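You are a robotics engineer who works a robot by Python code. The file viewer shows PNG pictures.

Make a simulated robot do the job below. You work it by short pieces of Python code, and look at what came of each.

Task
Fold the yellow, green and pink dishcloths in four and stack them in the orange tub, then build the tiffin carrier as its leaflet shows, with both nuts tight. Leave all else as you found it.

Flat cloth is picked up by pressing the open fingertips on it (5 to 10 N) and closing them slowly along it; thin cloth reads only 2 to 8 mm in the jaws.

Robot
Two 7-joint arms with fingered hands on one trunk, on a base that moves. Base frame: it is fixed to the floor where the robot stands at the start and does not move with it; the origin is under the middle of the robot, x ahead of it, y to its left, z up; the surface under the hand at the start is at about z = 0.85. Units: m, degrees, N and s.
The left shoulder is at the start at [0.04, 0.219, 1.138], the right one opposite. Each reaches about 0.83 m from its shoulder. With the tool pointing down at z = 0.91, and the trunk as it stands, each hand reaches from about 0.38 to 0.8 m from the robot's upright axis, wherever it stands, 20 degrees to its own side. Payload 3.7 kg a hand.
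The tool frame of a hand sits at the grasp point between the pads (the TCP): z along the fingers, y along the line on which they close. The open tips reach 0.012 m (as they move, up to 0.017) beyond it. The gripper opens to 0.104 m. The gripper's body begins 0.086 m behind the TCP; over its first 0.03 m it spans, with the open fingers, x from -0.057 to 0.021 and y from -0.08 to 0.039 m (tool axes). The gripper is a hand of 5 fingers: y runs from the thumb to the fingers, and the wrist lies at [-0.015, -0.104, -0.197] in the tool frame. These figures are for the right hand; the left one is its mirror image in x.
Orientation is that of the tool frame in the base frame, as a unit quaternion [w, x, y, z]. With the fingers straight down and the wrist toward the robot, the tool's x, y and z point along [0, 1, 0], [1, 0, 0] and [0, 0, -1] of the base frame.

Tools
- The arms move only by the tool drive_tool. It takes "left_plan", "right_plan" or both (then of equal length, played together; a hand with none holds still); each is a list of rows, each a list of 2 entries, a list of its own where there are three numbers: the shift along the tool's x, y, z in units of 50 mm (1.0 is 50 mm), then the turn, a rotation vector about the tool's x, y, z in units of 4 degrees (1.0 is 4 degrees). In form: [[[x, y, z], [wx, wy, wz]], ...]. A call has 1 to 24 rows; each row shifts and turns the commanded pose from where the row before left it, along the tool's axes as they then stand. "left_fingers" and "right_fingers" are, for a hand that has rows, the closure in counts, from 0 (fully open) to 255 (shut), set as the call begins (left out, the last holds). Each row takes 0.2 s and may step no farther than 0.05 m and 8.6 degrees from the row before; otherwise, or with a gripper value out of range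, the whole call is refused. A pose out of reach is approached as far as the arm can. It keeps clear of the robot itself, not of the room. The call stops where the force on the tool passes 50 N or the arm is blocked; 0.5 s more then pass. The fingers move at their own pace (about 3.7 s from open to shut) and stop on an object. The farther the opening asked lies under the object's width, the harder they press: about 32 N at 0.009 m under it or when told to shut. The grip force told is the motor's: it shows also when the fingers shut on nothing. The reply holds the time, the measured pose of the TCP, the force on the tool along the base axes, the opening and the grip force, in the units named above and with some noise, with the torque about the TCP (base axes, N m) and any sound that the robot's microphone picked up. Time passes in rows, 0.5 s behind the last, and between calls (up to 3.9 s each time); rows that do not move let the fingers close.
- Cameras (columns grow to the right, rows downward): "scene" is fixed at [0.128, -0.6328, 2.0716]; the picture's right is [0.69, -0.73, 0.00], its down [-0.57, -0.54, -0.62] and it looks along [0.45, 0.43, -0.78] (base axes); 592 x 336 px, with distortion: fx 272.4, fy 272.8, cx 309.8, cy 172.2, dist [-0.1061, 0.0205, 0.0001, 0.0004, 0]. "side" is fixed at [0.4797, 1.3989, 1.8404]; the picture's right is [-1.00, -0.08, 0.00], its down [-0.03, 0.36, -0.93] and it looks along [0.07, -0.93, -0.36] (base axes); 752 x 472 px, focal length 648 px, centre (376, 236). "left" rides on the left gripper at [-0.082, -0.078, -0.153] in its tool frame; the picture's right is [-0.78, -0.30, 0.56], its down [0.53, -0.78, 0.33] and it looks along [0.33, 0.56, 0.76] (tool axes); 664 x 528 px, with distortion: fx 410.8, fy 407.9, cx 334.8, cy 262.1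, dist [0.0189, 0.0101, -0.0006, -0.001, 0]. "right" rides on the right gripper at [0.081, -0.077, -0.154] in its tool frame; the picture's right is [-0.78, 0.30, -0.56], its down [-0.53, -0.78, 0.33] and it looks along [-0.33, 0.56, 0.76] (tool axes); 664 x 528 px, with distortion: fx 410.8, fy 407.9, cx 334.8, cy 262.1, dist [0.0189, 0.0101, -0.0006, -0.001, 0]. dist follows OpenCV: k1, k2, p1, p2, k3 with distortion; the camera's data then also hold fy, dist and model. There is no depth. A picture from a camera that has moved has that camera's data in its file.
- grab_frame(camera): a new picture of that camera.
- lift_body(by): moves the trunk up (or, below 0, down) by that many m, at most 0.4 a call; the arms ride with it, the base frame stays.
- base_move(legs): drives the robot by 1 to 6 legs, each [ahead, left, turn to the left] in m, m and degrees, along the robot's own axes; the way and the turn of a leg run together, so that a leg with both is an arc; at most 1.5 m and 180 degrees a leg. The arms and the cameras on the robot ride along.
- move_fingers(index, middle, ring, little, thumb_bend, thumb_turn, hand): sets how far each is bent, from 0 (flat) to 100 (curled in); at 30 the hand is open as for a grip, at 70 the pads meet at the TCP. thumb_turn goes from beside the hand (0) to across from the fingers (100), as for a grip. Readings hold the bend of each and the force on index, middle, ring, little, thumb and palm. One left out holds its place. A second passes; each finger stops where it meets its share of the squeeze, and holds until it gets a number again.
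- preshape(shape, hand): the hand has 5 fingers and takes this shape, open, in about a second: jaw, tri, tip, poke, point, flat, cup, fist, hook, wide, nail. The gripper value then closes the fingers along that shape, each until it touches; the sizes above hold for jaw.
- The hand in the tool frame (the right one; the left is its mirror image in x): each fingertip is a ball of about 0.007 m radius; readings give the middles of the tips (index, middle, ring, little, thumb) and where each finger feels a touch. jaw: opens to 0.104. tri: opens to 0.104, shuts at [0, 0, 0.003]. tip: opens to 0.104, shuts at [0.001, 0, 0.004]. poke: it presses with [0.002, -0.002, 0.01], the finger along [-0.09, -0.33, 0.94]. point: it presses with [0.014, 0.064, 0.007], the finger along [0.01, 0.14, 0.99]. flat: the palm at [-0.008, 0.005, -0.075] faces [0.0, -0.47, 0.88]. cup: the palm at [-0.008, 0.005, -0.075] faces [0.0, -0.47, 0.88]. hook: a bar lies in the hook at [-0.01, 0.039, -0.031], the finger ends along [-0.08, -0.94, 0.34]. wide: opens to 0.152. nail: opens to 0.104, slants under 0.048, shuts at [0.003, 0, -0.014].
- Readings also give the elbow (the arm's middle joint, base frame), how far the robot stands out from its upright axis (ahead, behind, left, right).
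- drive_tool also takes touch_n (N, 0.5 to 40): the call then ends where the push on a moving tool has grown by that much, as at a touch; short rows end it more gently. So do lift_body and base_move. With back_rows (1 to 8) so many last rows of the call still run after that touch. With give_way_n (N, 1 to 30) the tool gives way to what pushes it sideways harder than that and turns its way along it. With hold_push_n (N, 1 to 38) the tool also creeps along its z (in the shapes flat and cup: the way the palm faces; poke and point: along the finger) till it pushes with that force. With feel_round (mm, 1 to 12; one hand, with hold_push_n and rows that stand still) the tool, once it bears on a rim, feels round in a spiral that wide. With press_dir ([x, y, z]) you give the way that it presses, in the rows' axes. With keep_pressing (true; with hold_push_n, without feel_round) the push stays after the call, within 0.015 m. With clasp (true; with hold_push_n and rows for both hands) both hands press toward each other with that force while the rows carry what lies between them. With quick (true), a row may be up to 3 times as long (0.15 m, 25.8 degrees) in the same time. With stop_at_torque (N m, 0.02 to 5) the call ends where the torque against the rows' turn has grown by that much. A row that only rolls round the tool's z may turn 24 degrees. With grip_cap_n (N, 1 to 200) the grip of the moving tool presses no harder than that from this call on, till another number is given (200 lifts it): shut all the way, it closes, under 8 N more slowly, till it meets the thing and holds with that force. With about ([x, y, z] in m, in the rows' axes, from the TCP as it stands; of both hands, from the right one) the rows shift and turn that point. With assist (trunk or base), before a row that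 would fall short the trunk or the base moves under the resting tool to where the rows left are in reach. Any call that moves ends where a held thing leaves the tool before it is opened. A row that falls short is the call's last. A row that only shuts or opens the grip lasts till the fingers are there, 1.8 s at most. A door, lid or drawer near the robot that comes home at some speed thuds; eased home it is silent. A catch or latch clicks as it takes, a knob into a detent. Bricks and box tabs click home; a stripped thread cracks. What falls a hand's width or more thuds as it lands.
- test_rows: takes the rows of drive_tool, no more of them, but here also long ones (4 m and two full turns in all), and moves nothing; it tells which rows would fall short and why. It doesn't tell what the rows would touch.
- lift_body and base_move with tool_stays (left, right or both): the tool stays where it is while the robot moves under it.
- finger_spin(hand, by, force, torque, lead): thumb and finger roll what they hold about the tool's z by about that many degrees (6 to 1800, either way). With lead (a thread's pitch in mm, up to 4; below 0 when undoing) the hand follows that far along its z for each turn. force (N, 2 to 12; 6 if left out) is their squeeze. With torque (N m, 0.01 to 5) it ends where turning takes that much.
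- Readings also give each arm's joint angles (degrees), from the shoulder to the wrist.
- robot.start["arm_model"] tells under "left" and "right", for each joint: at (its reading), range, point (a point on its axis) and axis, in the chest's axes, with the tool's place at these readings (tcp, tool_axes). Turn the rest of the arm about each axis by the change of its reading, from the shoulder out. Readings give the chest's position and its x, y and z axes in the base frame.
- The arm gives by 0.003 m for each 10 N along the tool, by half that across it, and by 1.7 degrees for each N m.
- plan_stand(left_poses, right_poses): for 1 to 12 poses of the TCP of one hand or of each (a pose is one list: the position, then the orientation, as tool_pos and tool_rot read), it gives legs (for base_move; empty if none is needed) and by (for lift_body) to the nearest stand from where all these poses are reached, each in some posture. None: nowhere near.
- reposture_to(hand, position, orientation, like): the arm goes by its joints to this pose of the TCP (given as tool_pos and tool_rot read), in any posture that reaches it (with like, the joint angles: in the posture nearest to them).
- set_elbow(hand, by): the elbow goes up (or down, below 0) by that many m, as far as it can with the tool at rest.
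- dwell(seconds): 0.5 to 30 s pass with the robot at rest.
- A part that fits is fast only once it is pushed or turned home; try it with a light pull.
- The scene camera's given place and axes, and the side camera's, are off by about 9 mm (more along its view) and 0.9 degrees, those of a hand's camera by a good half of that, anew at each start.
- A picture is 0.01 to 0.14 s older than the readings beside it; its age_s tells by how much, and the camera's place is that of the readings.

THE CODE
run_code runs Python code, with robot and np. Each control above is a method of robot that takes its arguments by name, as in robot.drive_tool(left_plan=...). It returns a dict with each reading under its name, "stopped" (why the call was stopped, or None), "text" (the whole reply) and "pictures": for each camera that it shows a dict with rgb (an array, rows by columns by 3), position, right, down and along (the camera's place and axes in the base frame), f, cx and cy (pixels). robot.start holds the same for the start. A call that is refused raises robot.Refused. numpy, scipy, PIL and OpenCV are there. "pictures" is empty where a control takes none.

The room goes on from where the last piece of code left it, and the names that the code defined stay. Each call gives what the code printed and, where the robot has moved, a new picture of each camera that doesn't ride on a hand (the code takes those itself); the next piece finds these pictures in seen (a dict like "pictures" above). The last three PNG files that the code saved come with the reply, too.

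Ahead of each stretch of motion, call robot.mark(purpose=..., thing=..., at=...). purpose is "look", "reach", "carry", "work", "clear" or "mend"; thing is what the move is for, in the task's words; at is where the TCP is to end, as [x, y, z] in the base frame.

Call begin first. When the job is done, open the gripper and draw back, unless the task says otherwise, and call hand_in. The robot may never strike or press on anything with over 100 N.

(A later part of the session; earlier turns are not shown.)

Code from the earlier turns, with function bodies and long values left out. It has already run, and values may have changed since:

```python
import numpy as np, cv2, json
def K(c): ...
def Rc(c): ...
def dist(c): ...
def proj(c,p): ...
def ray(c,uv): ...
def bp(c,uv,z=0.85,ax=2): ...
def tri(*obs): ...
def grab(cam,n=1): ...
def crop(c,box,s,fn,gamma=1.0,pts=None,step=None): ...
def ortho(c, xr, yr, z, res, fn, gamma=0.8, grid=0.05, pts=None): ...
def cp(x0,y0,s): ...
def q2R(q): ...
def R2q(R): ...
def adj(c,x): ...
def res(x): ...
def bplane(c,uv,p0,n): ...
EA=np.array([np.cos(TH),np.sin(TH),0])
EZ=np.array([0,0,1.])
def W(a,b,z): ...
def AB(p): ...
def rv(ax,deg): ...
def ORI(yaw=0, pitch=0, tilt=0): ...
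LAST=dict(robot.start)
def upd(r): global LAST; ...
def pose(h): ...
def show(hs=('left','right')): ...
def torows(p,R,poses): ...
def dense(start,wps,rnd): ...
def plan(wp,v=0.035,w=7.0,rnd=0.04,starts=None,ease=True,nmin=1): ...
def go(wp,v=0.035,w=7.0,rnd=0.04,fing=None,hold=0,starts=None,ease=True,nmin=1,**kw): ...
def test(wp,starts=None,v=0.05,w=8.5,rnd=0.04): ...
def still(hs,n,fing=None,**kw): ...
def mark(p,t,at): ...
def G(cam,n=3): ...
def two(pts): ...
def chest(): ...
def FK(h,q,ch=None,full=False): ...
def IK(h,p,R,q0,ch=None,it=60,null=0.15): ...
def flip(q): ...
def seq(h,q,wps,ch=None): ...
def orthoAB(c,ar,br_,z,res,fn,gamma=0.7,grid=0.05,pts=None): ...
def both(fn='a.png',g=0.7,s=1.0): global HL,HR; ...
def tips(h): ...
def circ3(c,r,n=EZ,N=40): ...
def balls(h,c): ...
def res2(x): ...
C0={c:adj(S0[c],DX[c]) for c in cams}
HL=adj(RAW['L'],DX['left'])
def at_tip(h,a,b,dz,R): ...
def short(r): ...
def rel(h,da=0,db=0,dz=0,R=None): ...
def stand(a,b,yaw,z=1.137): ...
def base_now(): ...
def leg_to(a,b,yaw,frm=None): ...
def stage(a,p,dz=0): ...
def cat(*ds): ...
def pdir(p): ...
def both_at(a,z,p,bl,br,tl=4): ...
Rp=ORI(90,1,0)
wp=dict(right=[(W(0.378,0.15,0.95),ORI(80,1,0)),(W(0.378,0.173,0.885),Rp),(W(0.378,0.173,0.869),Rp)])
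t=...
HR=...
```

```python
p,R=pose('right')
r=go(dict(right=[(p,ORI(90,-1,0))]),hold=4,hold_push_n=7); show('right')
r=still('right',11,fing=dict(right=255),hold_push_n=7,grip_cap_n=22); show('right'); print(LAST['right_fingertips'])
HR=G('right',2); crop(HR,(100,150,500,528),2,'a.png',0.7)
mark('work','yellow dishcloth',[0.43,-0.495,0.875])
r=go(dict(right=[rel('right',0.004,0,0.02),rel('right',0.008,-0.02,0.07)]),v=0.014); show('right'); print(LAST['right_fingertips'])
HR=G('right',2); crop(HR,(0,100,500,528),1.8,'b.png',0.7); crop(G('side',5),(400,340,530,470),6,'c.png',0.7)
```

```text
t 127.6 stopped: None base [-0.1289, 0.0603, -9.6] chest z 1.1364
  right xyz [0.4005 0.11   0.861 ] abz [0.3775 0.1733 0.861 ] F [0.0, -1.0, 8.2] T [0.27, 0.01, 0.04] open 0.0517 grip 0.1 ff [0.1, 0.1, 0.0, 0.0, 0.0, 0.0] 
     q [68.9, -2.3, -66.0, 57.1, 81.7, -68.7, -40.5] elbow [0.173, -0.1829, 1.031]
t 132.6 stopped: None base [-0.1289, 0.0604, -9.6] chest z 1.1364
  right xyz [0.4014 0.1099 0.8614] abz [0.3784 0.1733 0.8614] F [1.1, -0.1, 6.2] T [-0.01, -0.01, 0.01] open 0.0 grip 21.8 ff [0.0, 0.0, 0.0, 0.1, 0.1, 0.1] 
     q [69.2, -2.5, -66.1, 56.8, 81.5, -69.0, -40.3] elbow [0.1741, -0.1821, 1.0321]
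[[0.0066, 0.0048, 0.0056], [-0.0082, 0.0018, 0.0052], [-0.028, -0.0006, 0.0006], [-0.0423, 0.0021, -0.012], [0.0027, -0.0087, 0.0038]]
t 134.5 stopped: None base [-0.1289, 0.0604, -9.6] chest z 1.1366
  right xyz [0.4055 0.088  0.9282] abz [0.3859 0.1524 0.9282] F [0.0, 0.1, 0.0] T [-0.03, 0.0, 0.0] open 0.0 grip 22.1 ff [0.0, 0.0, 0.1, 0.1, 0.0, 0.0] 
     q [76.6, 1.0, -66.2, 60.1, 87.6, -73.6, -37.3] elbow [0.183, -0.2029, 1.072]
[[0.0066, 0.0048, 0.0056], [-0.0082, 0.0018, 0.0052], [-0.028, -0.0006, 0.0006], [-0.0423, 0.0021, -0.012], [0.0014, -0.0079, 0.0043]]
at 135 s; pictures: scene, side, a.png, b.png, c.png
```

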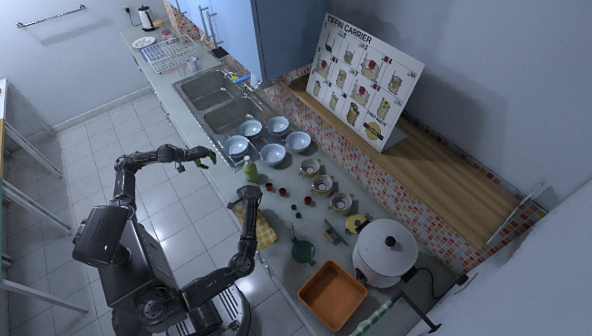

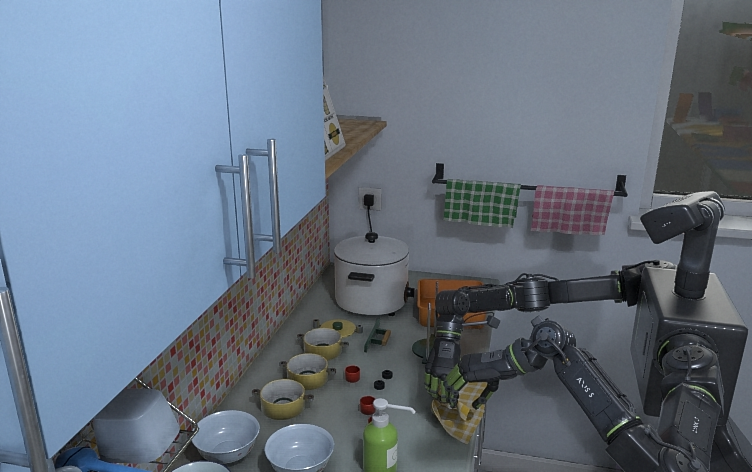

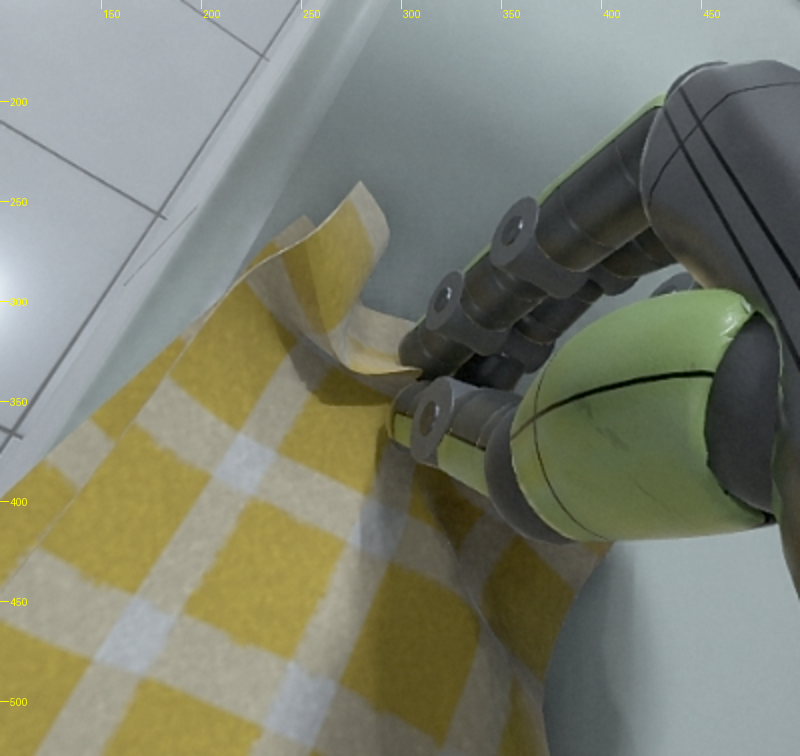

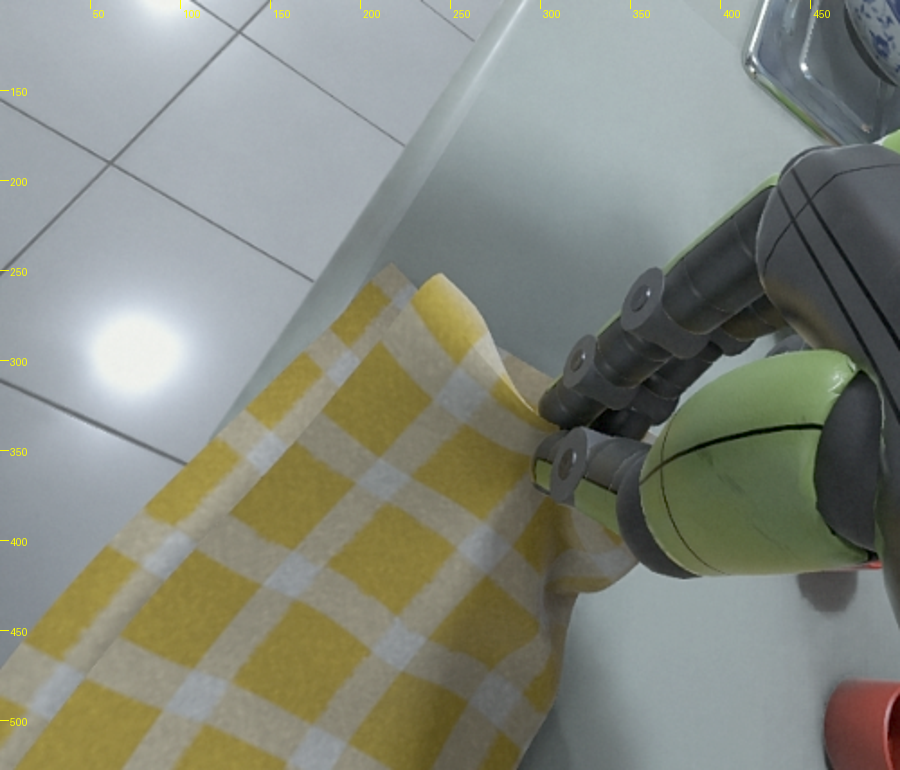

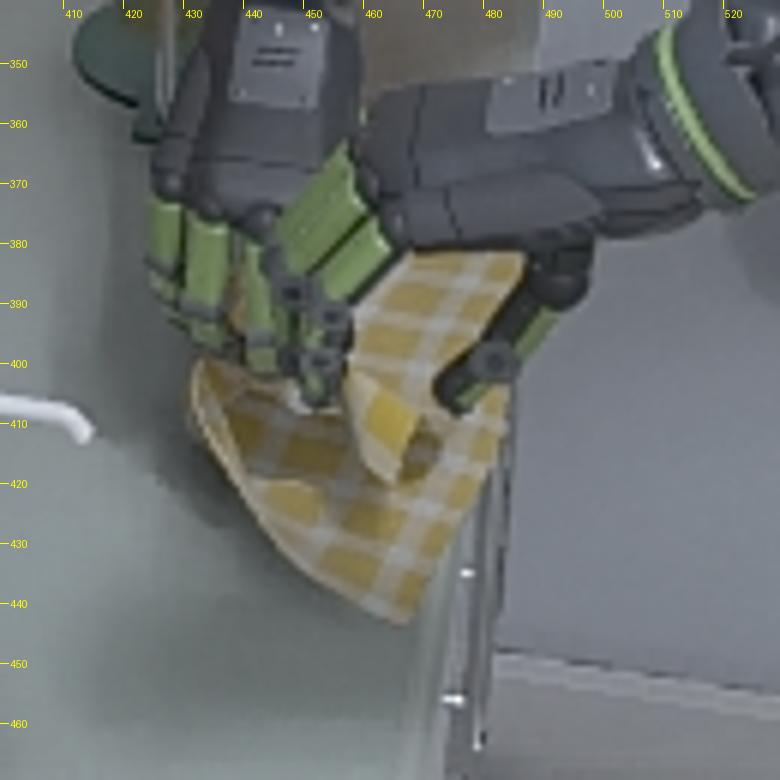

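```python
print('bottom NL corner',AB(bp(HR,(216.7,247),0.851)),AB(tri((HR,(216.7,247)),(C0['side'],(466.5,443.3)))[0]))
print('bottom end edge',AB(bp(HR,[(280,297),(305,308)],0.851)), 'top corner',AB(tri((HR,(243,252)),(C0['side'],(464.5,419.5)))[0]))
orthoAB(HR,(0.26,0.50),(0.0,0.30),0.851,0.0003,'a.png',grid=0.02);
orthoAB(G('scene',8),(0.28,0.54),(-0.1,0.28),0.853,0.0005,'c.png');
```

```text
bottom NL corner [[0.3316 0.203  0.851 ]] [0.3329 0.2051 0.8472]
bottom end edge [[0.3823 0.1963 0.851 ]
 [0.4014 0.199  0.851 ]] top corner [0.3416 0.1844 0.8969]
at 135 s; pictures: a.png, c.png
```

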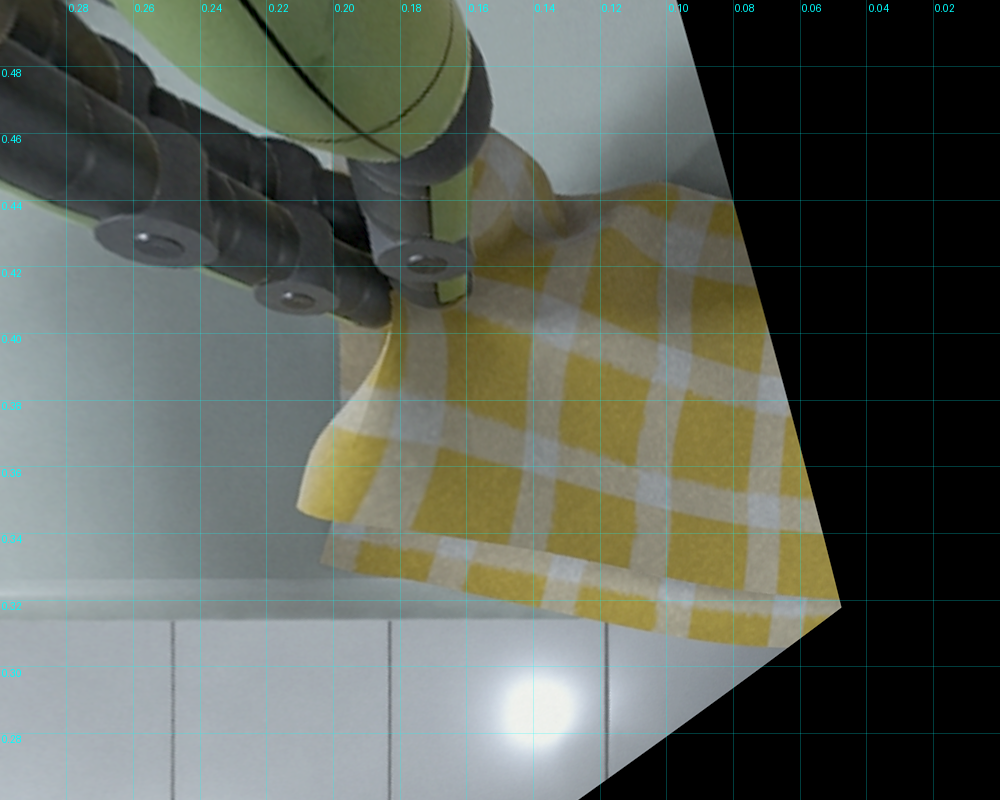

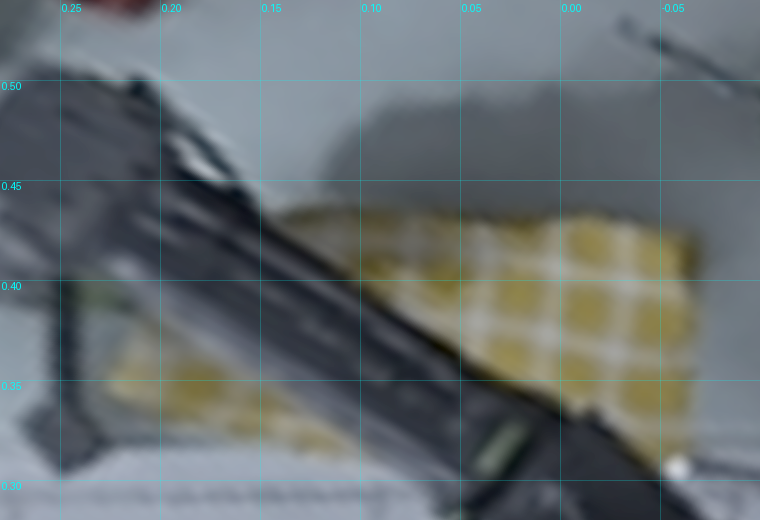

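```python
mark('mend','yellow dishcloth',W(0.378,0.165,0.88))
r=go(dict(right=[(W(0.377,0.175,0.89),ORI(90)),(W(0.376,0.178,0.871),ORI(90))]),v=0.016)
r=go(dict(right=[(W(0.376,0.172,0.875),ORI(90)),(W(0.38,0.16,0.90),ORI(90))]),nmin=9,ease=False,fing=dict(right=125)); show('right')
HR=G('right',2); crop(HR,(0,100,500,528),1.8,'b.png',0.7); crop(G('side',5),(400,340,530,470),6,'c.png',0.7)
orthoAB(HR,(0.26,0.50),(0.0,0.30),0.852,0.0003,'a.png',grid=0.02);
```

```text
t 138.4 stopped: None base [-0.1289, 0.0604, -9.6] chest z 1.1357
  right xyz [0.4009 0.0964 0.8997] abz [0.3801 0.1599 0.8997] F [0.2, 0.2, 0.1] T [-0.04, 0.02, 0.02] open 0.0526 grip 0.0 ff [0.0, 0.1, 0.0, 0.0, 0.0, 0.0] 
     q [74.3, 1.4, -68.9, 61.3, 87.8, -69.4, -37.5] elbow [0.1791, -0.2039, 1.0572]
at 138 s; pictures: scene, side, b.png, c.png, a.png
```

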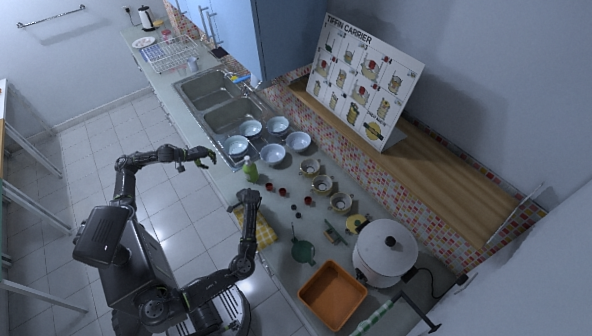

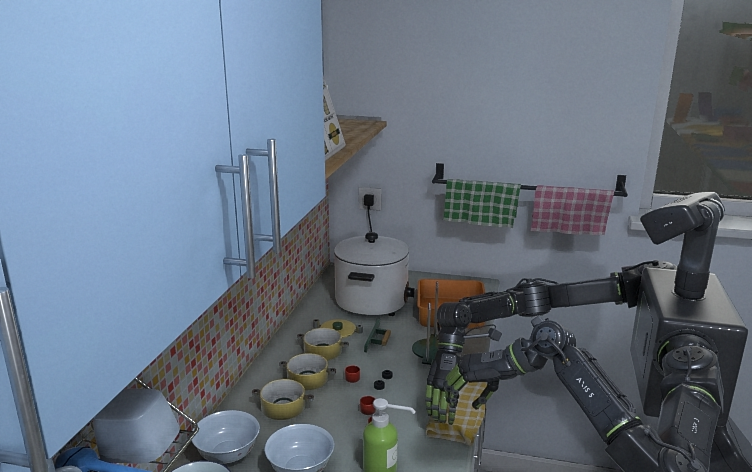

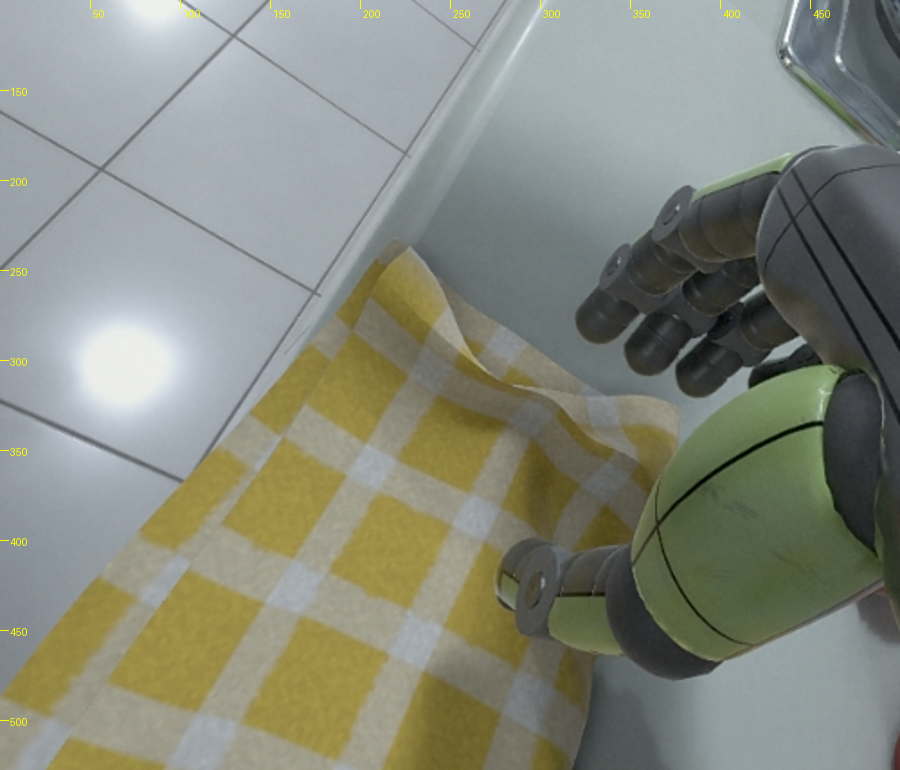

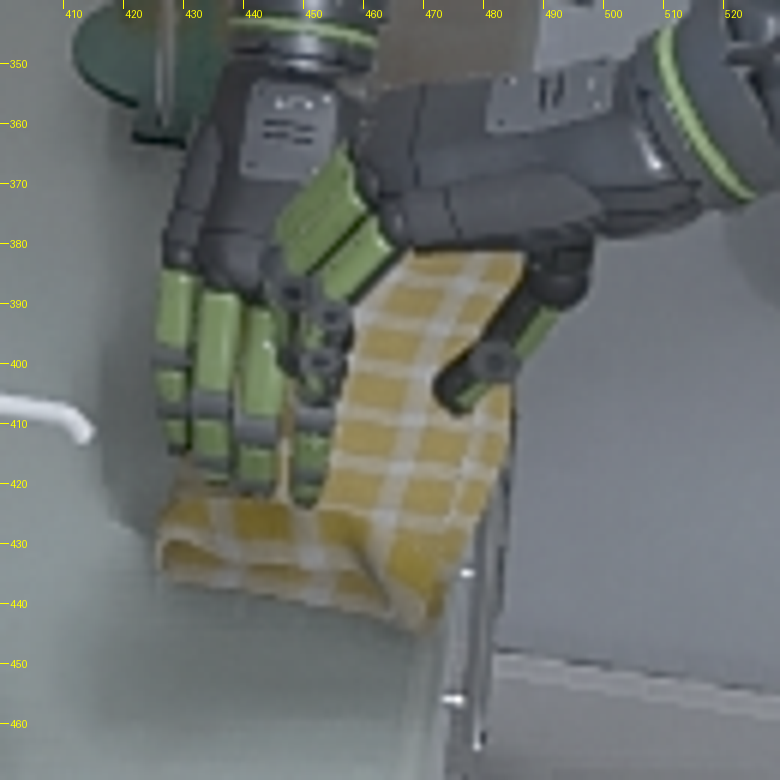

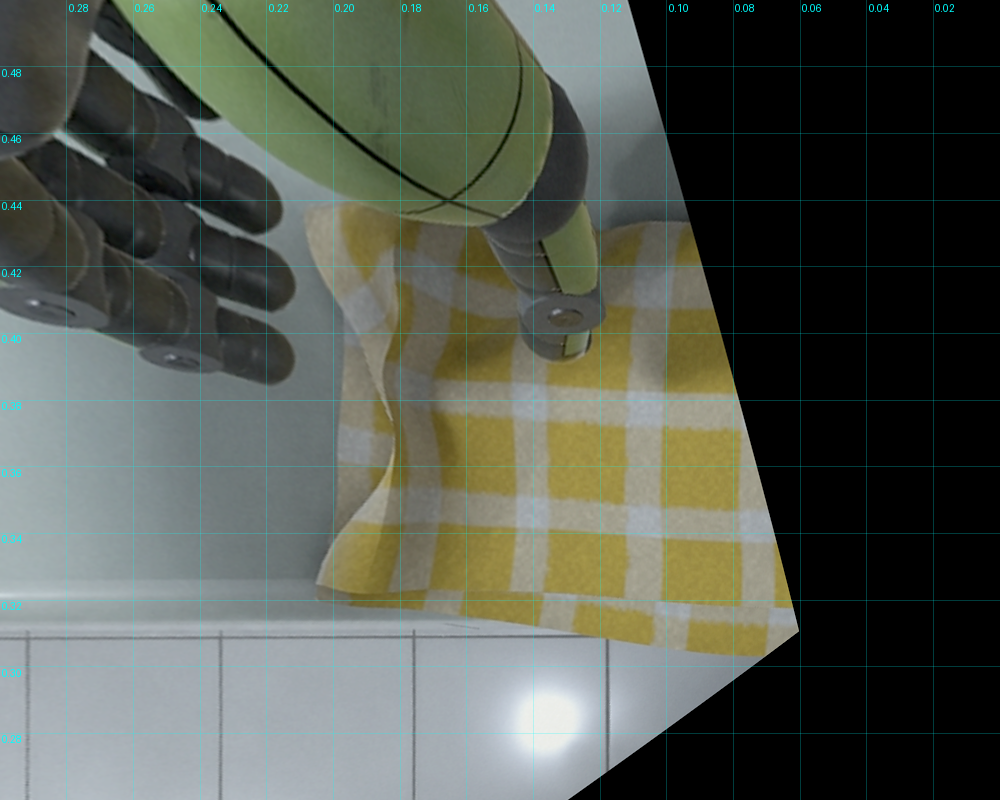

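```python
r=go(dict(right=[(W(0.376,0.124,0.89),ORI(90)),(W(0.374,0.123,0.867),ORI(90)),(W(0.374,0.157,0.865),ORI(90))]),v=0.012,rnd=0.008)
r=still('right',5,hold_push_n=6); show('right')
HR=G('right',2); crop(HR,(0,100,500,528),1.8,'b.png',0.7); crop(G('side',5),(400,340,530,470),6,'c.png',0.7)
orthoAB(G('scene',8),(0.26,0.54),(-0.1,0.28),0.853,0.0005,'a.png');
```

```text
t 142.4 stopped: None base [-0.1289, 0.0604, -9.6] chest z 1.1368
  right xyz [0.3942 0.0946 0.8597] abz [0.3737 0.1571 0.8597] F [0.1, 0.2, 4.8] T [-0.1, 0.04, 0.0] open 0.0526 grip 0.2 ff [0.0, 0.0, 0.0, 0.1, 0.1, 0.1] 
     q [70.1, 2.5, -70.5, 62.4, 85.9, -65.9, -38.9] elbow [0.1721, -0.209, 1.035]
at 142 s; pictures: scene, side, b.png, c.png, a.png
```

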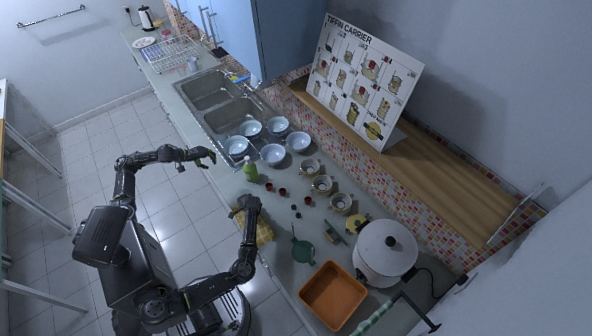

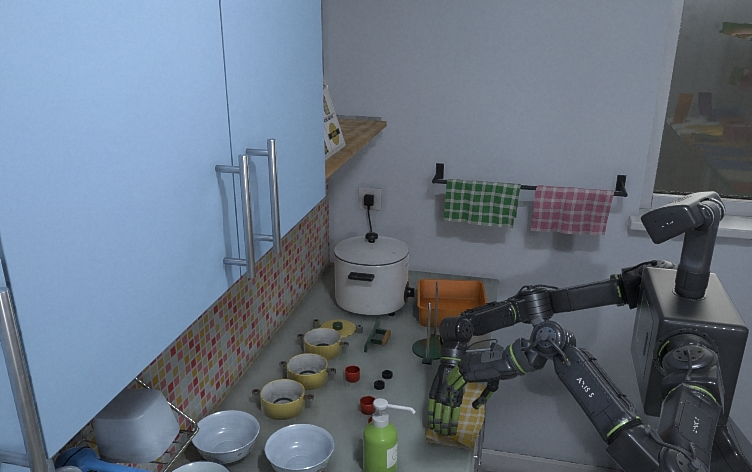

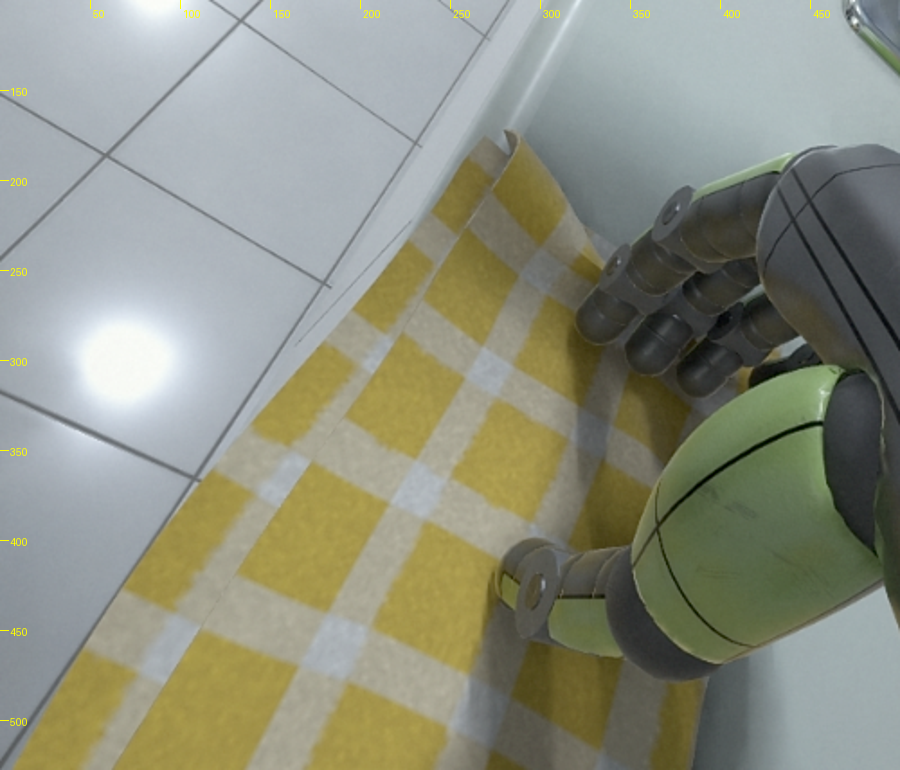

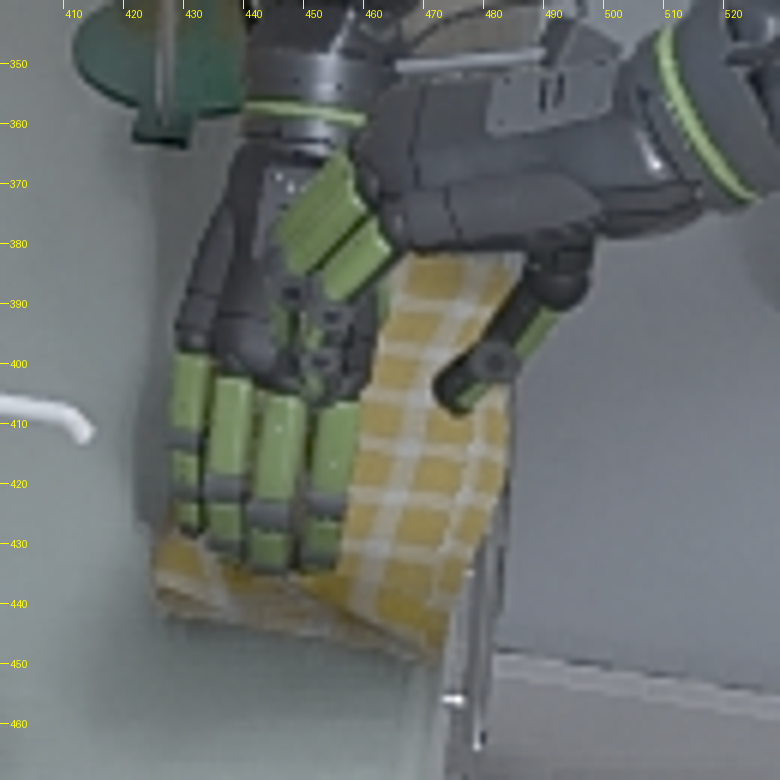

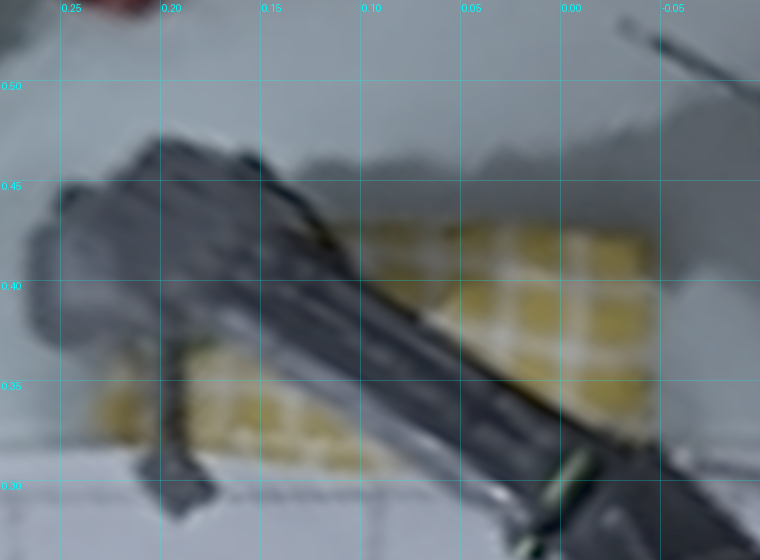

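```python
def swivel(h,c,deg,n=6):
    p,R=pose(h); c=W(c[0],c[1],p[2])
    return [(c+rv(EZ,deg*k/n)@(p-c),rv(EZ,deg*k/n)@R) for k in range(1,n+1)]
wp=dict(right=swivel('right',(0.36,0.058),-45))
mark('work','yellow dishcloth',wp['right'][-1][0])
r=go(wp,v=0.012,w=4,rnd=0,hold_push_n=6); show('right')
HR=G('right',2); crop(HR,(0,0,664,528),1.3,'b.png',0.7); crop(G('side',5),(380,340,530,470),6,'c.png',0.7)
orthoAB(G('scene',8),(0.22,0.6),(-0.12,0.28),0.853,0.0005,'a.png');
```

```text
t 145.5 stopped: None base [-0.1289, 0.0604, -9.6] chest z 1.1367
  right xyz [0.4526 0.0471 0.86  ] abz [0.439  0.1196 0.86  ] F [-1.0, 1.1, 5.6] T [-0.06, 0.06, -0.02] open 0.0534 grip 0.0 ff [0.1, 0.0, 0.0, 0.0, 0.0, 0.0] 
     q [70.6, 7.4, -73.4, 69.2, 58.4, -59.2, 14.4] elbow [0.167, -0.235, 1.0369]
at 145 s; pictures: scene, side, b.png, c.png, a.png
```

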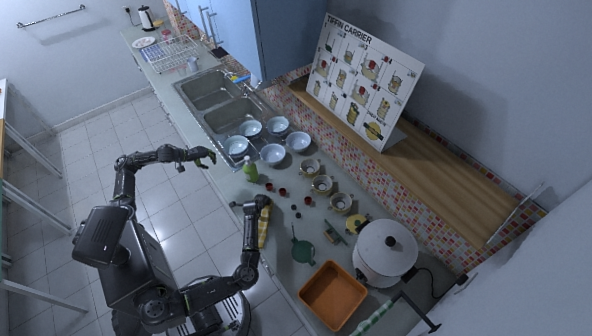

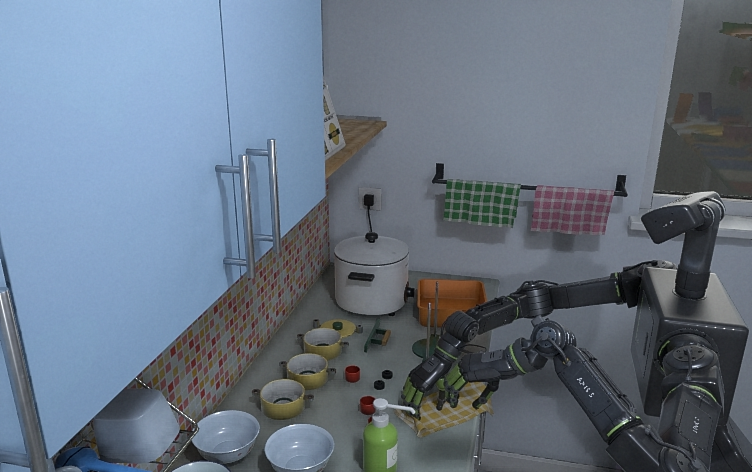

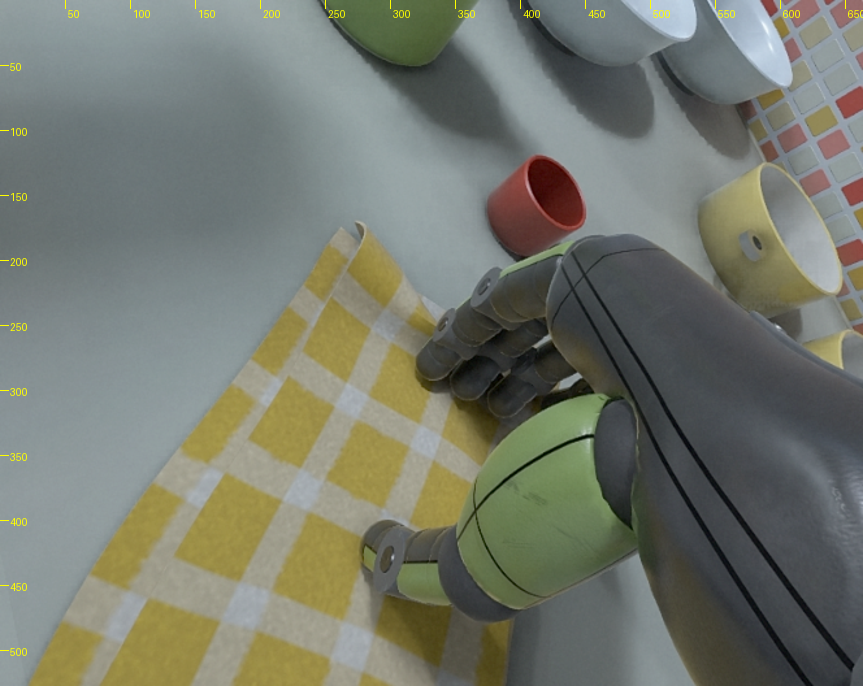

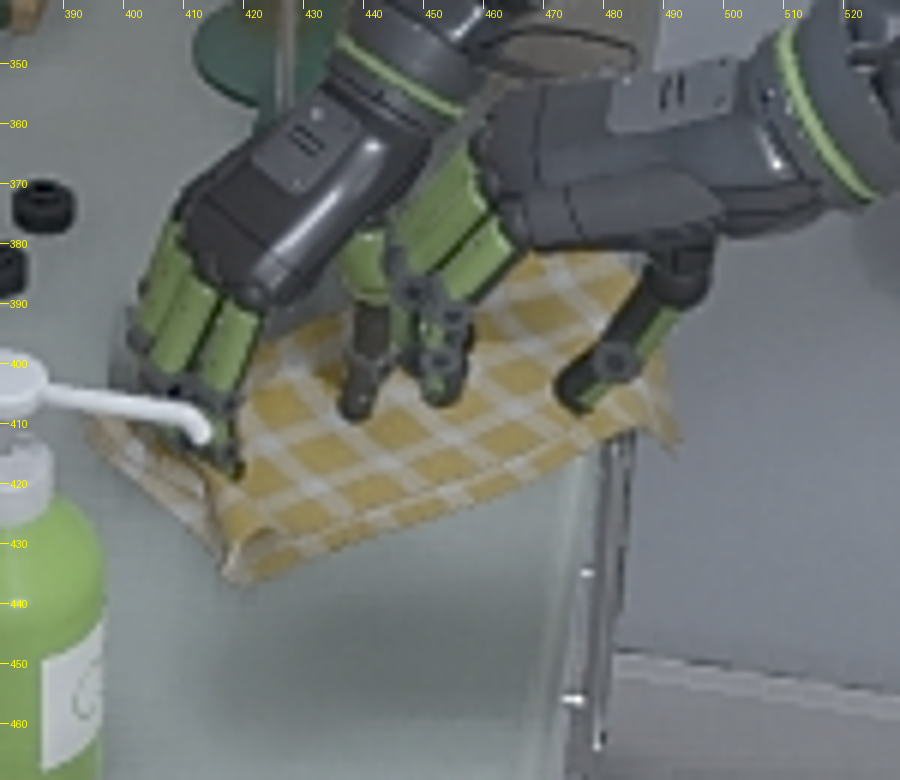

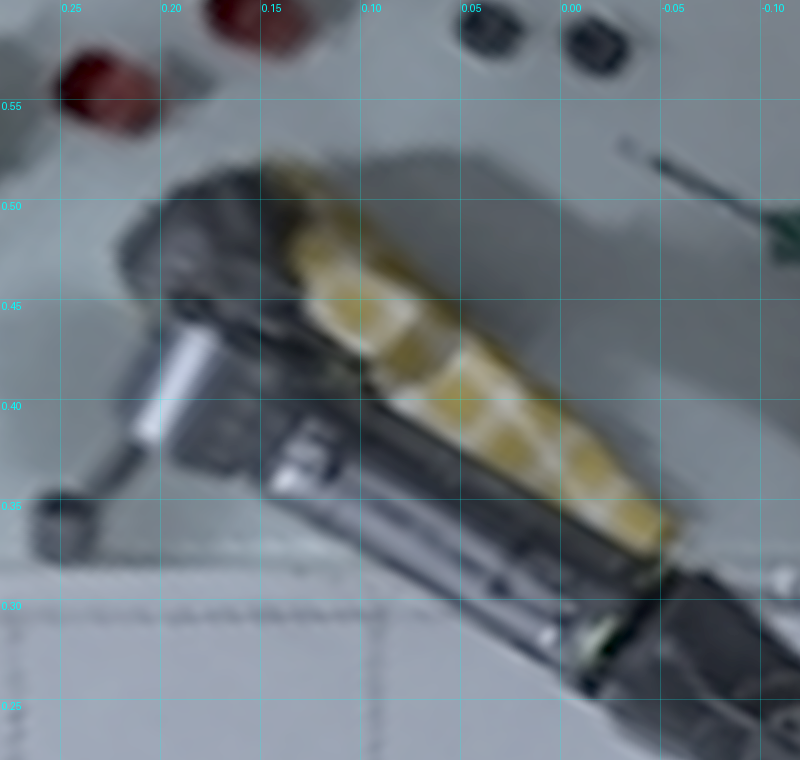

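```python
U=np.array([np.cos(np.radians(46)),np.sin(np.radians(46))])
E=np.array([0.292,-0.017])
def alongU(d,z): q=E+U*d; return W(q[0],q[1],z)
wp=dict(right=[rel('right',-0.003,-0.003,0.035),(alongU(0.06,0.94),ORI(46,25)),(alongU(-0.03,0.91),ORI(46,50)),(alongU(-0.03,0.858),ORI(46,62))])
t=test(dict(right=wp['right']+[(alongU(0.02,0.858),ORI(46,62))]))
if not short(t):
    mark('reach','yellow dishcloth',alongU(0.02,0.862))
    r=go(wp,rnd=0.03); show('right')
    HR=G('right',2); crop(HR,(0,0,664,528),1.5,'b.png',0.7); crop(G('side',5),(400,340,550,470),6,'c.png',0.7)
    orthoAB(G('scene',8),(0.22,0.6),(-0.12,0.28),0.853,0.0005,'a.png');
```

```text
every row is in reach
right fingertips at the last pose, as now bent (base frame): [[0.313, -0.036, 0.881], [0.323, -0.05, 0.882], [0.33, -0.065, 0.884], [0.332, -0.083, 0.892], [0.29, -0.061, 0.822]]
t 149.0 stopped: None base [-0.1289, 0.0604, -9.6] chest z 1.1365
  right xyz [ 0.2611 -0.0824  0.8544] abz [ 0.271  -0.0391  0.8544] F [0.0, 0.0, -0.1] T [-0.02, 0.03, -0.02] open 0.0532 grip 0.1 ff [0.1, 0.1, 0.1, 0.0, 0.0, 0.0] 
     q [-8.0, 38.8, -27.3, 115.2, -10.9, 15.0, 40.6] elbow [-0.1749, -0.3501, 0.8842]
at 149 s; pictures: scene, side, b.png, c.png, a.png
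```

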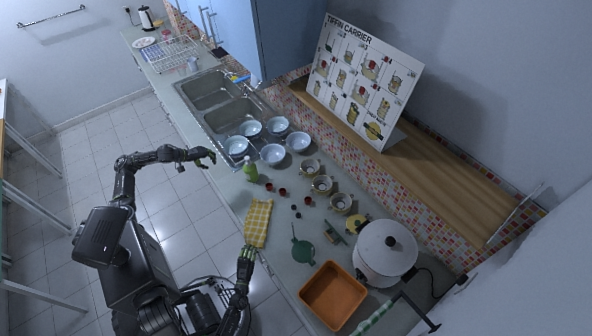

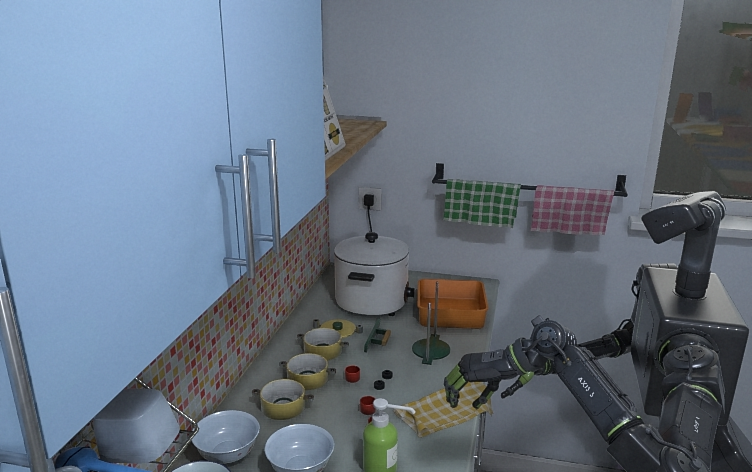

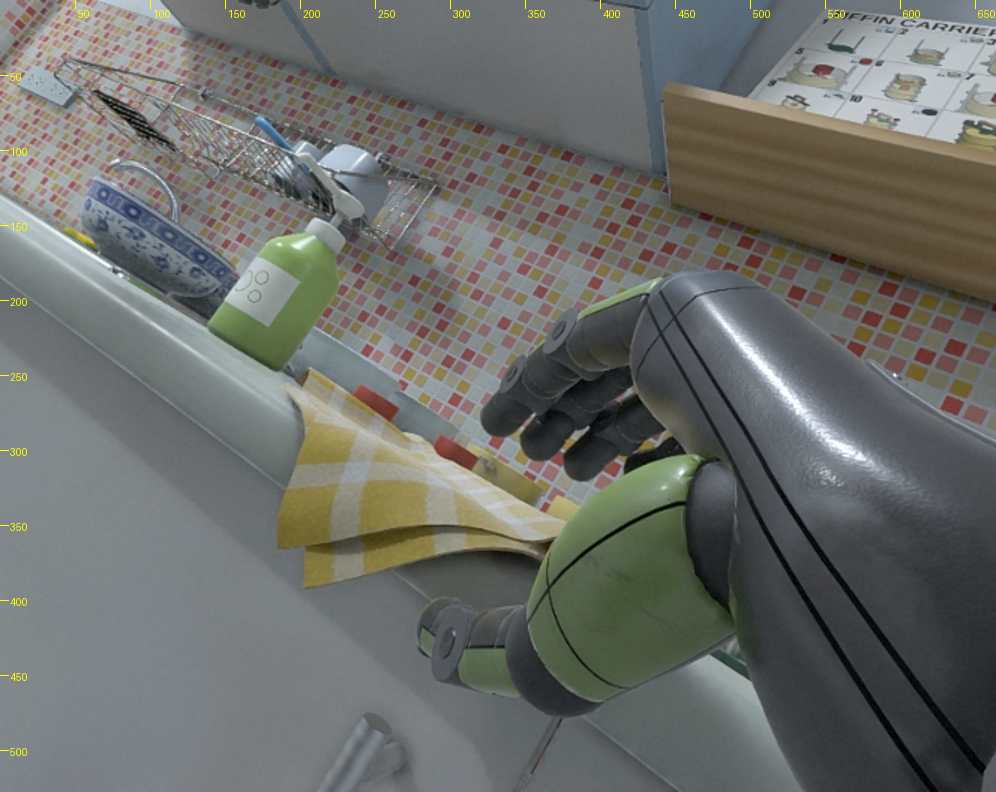

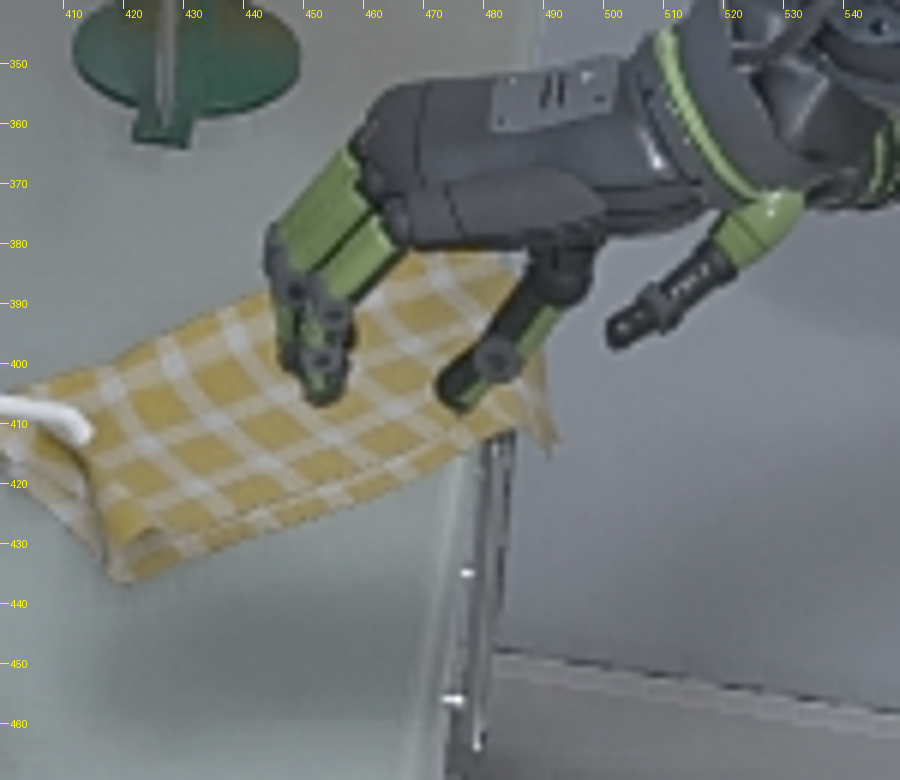

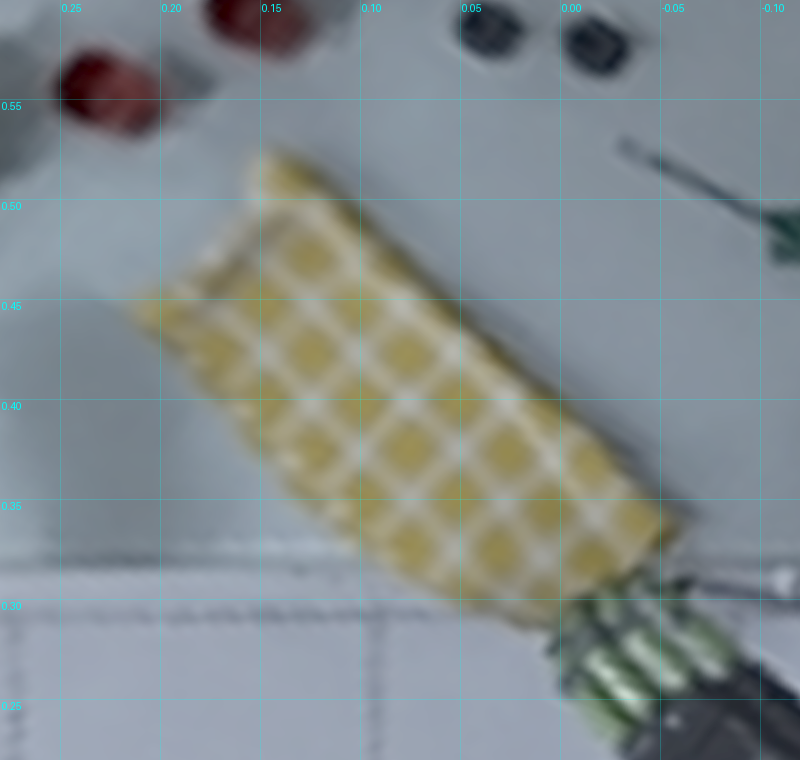

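```python
U3=W(U[0],U[1],0); V3=W(-U[1],U[0],0)
cd=C0['side']
print('corners',AB(tri((HR,(186,364)),(cd,(492.5,413.5)))[0]),AB(tri((HR,(203,391)),(cd,(491,416)))[0]))
for d in (0,0.008):
    q=bplane(HR,[(186,364),(203,391),(232,360),(245,378),(300,350),(305,366),(360,370)],alongU(d,0),U3)
    print(np.c_[AB(q),(q-alongU(0,0))@V3])
print(AB(tips('right')))
```

```text
corners [0.283  0.0232 0.8058] [0.2891 0.0131 0.7949]
[[ 0.2626  0.0114  0.8093  0.0408]
 [ 0.2727  0.0016  0.8016  0.0268]
 [ 0.2754 -0.001   0.8206  0.0231]
 [ 0.283  -0.0083  0.8158  0.0125]
 [ 0.2954 -0.0203  0.841  -0.0047]
 [ 0.3005 -0.0253  0.8351 -0.0119]
 [ 0.3218 -0.0458  0.8478 -0.0414]]
[[ 0.2692  0.0161  0.8073  0.0394]
 [ 0.2797  0.006   0.7993  0.0248]
 [ 0.2825  0.0033  0.819   0.0209]
 [ 0.2904 -0.0044  0.8141  0.0099]
 [ 0.3033 -0.0168  0.8402 -0.008 ]
 [ 0.3087 -0.022   0.8342 -0.0154]
 [ 0.3308 -0.0433  0.8473 -0.0462]]
[[ 0.28   -0.0215  0.8818]
 [ 0.2921 -0.0326  0.8817]
 [ 0.3004 -0.0463  0.8843]
 [ 0.306  -0.0641  0.8914]
 [ 0.2625 -0.049   0.8235]]
at 149 s; pictures: none, as the robot has not moved
```

```python
print('handle top',AB(bplane(HR,(248,480),W(0.305,0,0),EA)),AB(bplane(HR,(248,480),W(0.29,0,0),EA)))
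Rg=ORI(46,73)
r=go(dict(right=[(W(0.287,-0.023,0.846),Rg),(W(0.305,-0.005,0.847),Rg)]),v=0.012,w=5,rnd=0.01,fing=dict(right=100),touch_n=5); show('right'); print(AB(tips('right')))
HR=G('right',2); crop(HR,(120,200,460,500),2.6,'a.png',0.7)
if not r['stopped']:
    r=go(dict(right=[(W(0.303,-0.007,0.884),Rg)]),nmin=6,ease=False,fing=dict(right=175)); show('right'); print(AB(tips('right')))
    HR=G('right',2); crop(HR,(120,200,460,500),2.6,'b.png',0.7)
```

```text
handle top [[ 0.305  -0.0294  0.7724]] [[ 0.29   -0.035   0.7787]]
t 152.0 stopped: None base [-0.1289, 0.0604, -9.6] chest z 1.1365
  right xyz [ 0.2999 -0.0546  0.8467] abz [ 0.3048 -0.0054  0.8467] F [-0.2, 0.4, 0.1] T [-0.02, 0.05, -0.08] open 0.0623 grip 0.0 ff [0.0, 0.0, 0.0, 0.0, 0.1, 0.0] 
     q [-2.6, 25.7, -28.0, 100.7, -11.8, 28.6, 35.5] elbow [-0.143, -0.292, 0.847]
[[ 0.3112  0.0096  0.8815]
 [ 0.3237 -0.0024  0.8823]
 [ 0.333  -0.0161  0.884 ]
 [ 0.3364 -0.0348  0.8899]
 [ 0.2985 -0.0118  0.8093]]
t 153.7 stopped: None base [-0.1289, 0.0604, -9.6] chest z 1.1365
  right xyz [ 0.2984 -0.0554  0.8841] abz [ 0.3034 -0.0064  0.8841] F [-0.2, 0.1, 0.0] T [-0.03, 0.05, -0.05] open 0.0325 grip 0.0 ff [0.0, 0.1, 0.1, 0.1, 0.0, 0.0] 
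     q [-2.0, 28.3, -27.8, 107.5, -11.0, 23.4, 37.4] elbow [-0.1419, -0.3061, 0.8528]
[[ 0.3067  0.0049  0.9051]
 [ 0.319  -0.0066  0.9057]
 [ 0.3282 -0.0199  0.908 ]
 [ 0.3327 -0.0393  0.9121]
 [ 0.3012 -0.0093  0.8595]]
at 154 s; pictures: scene, side, a.png, b.png
```

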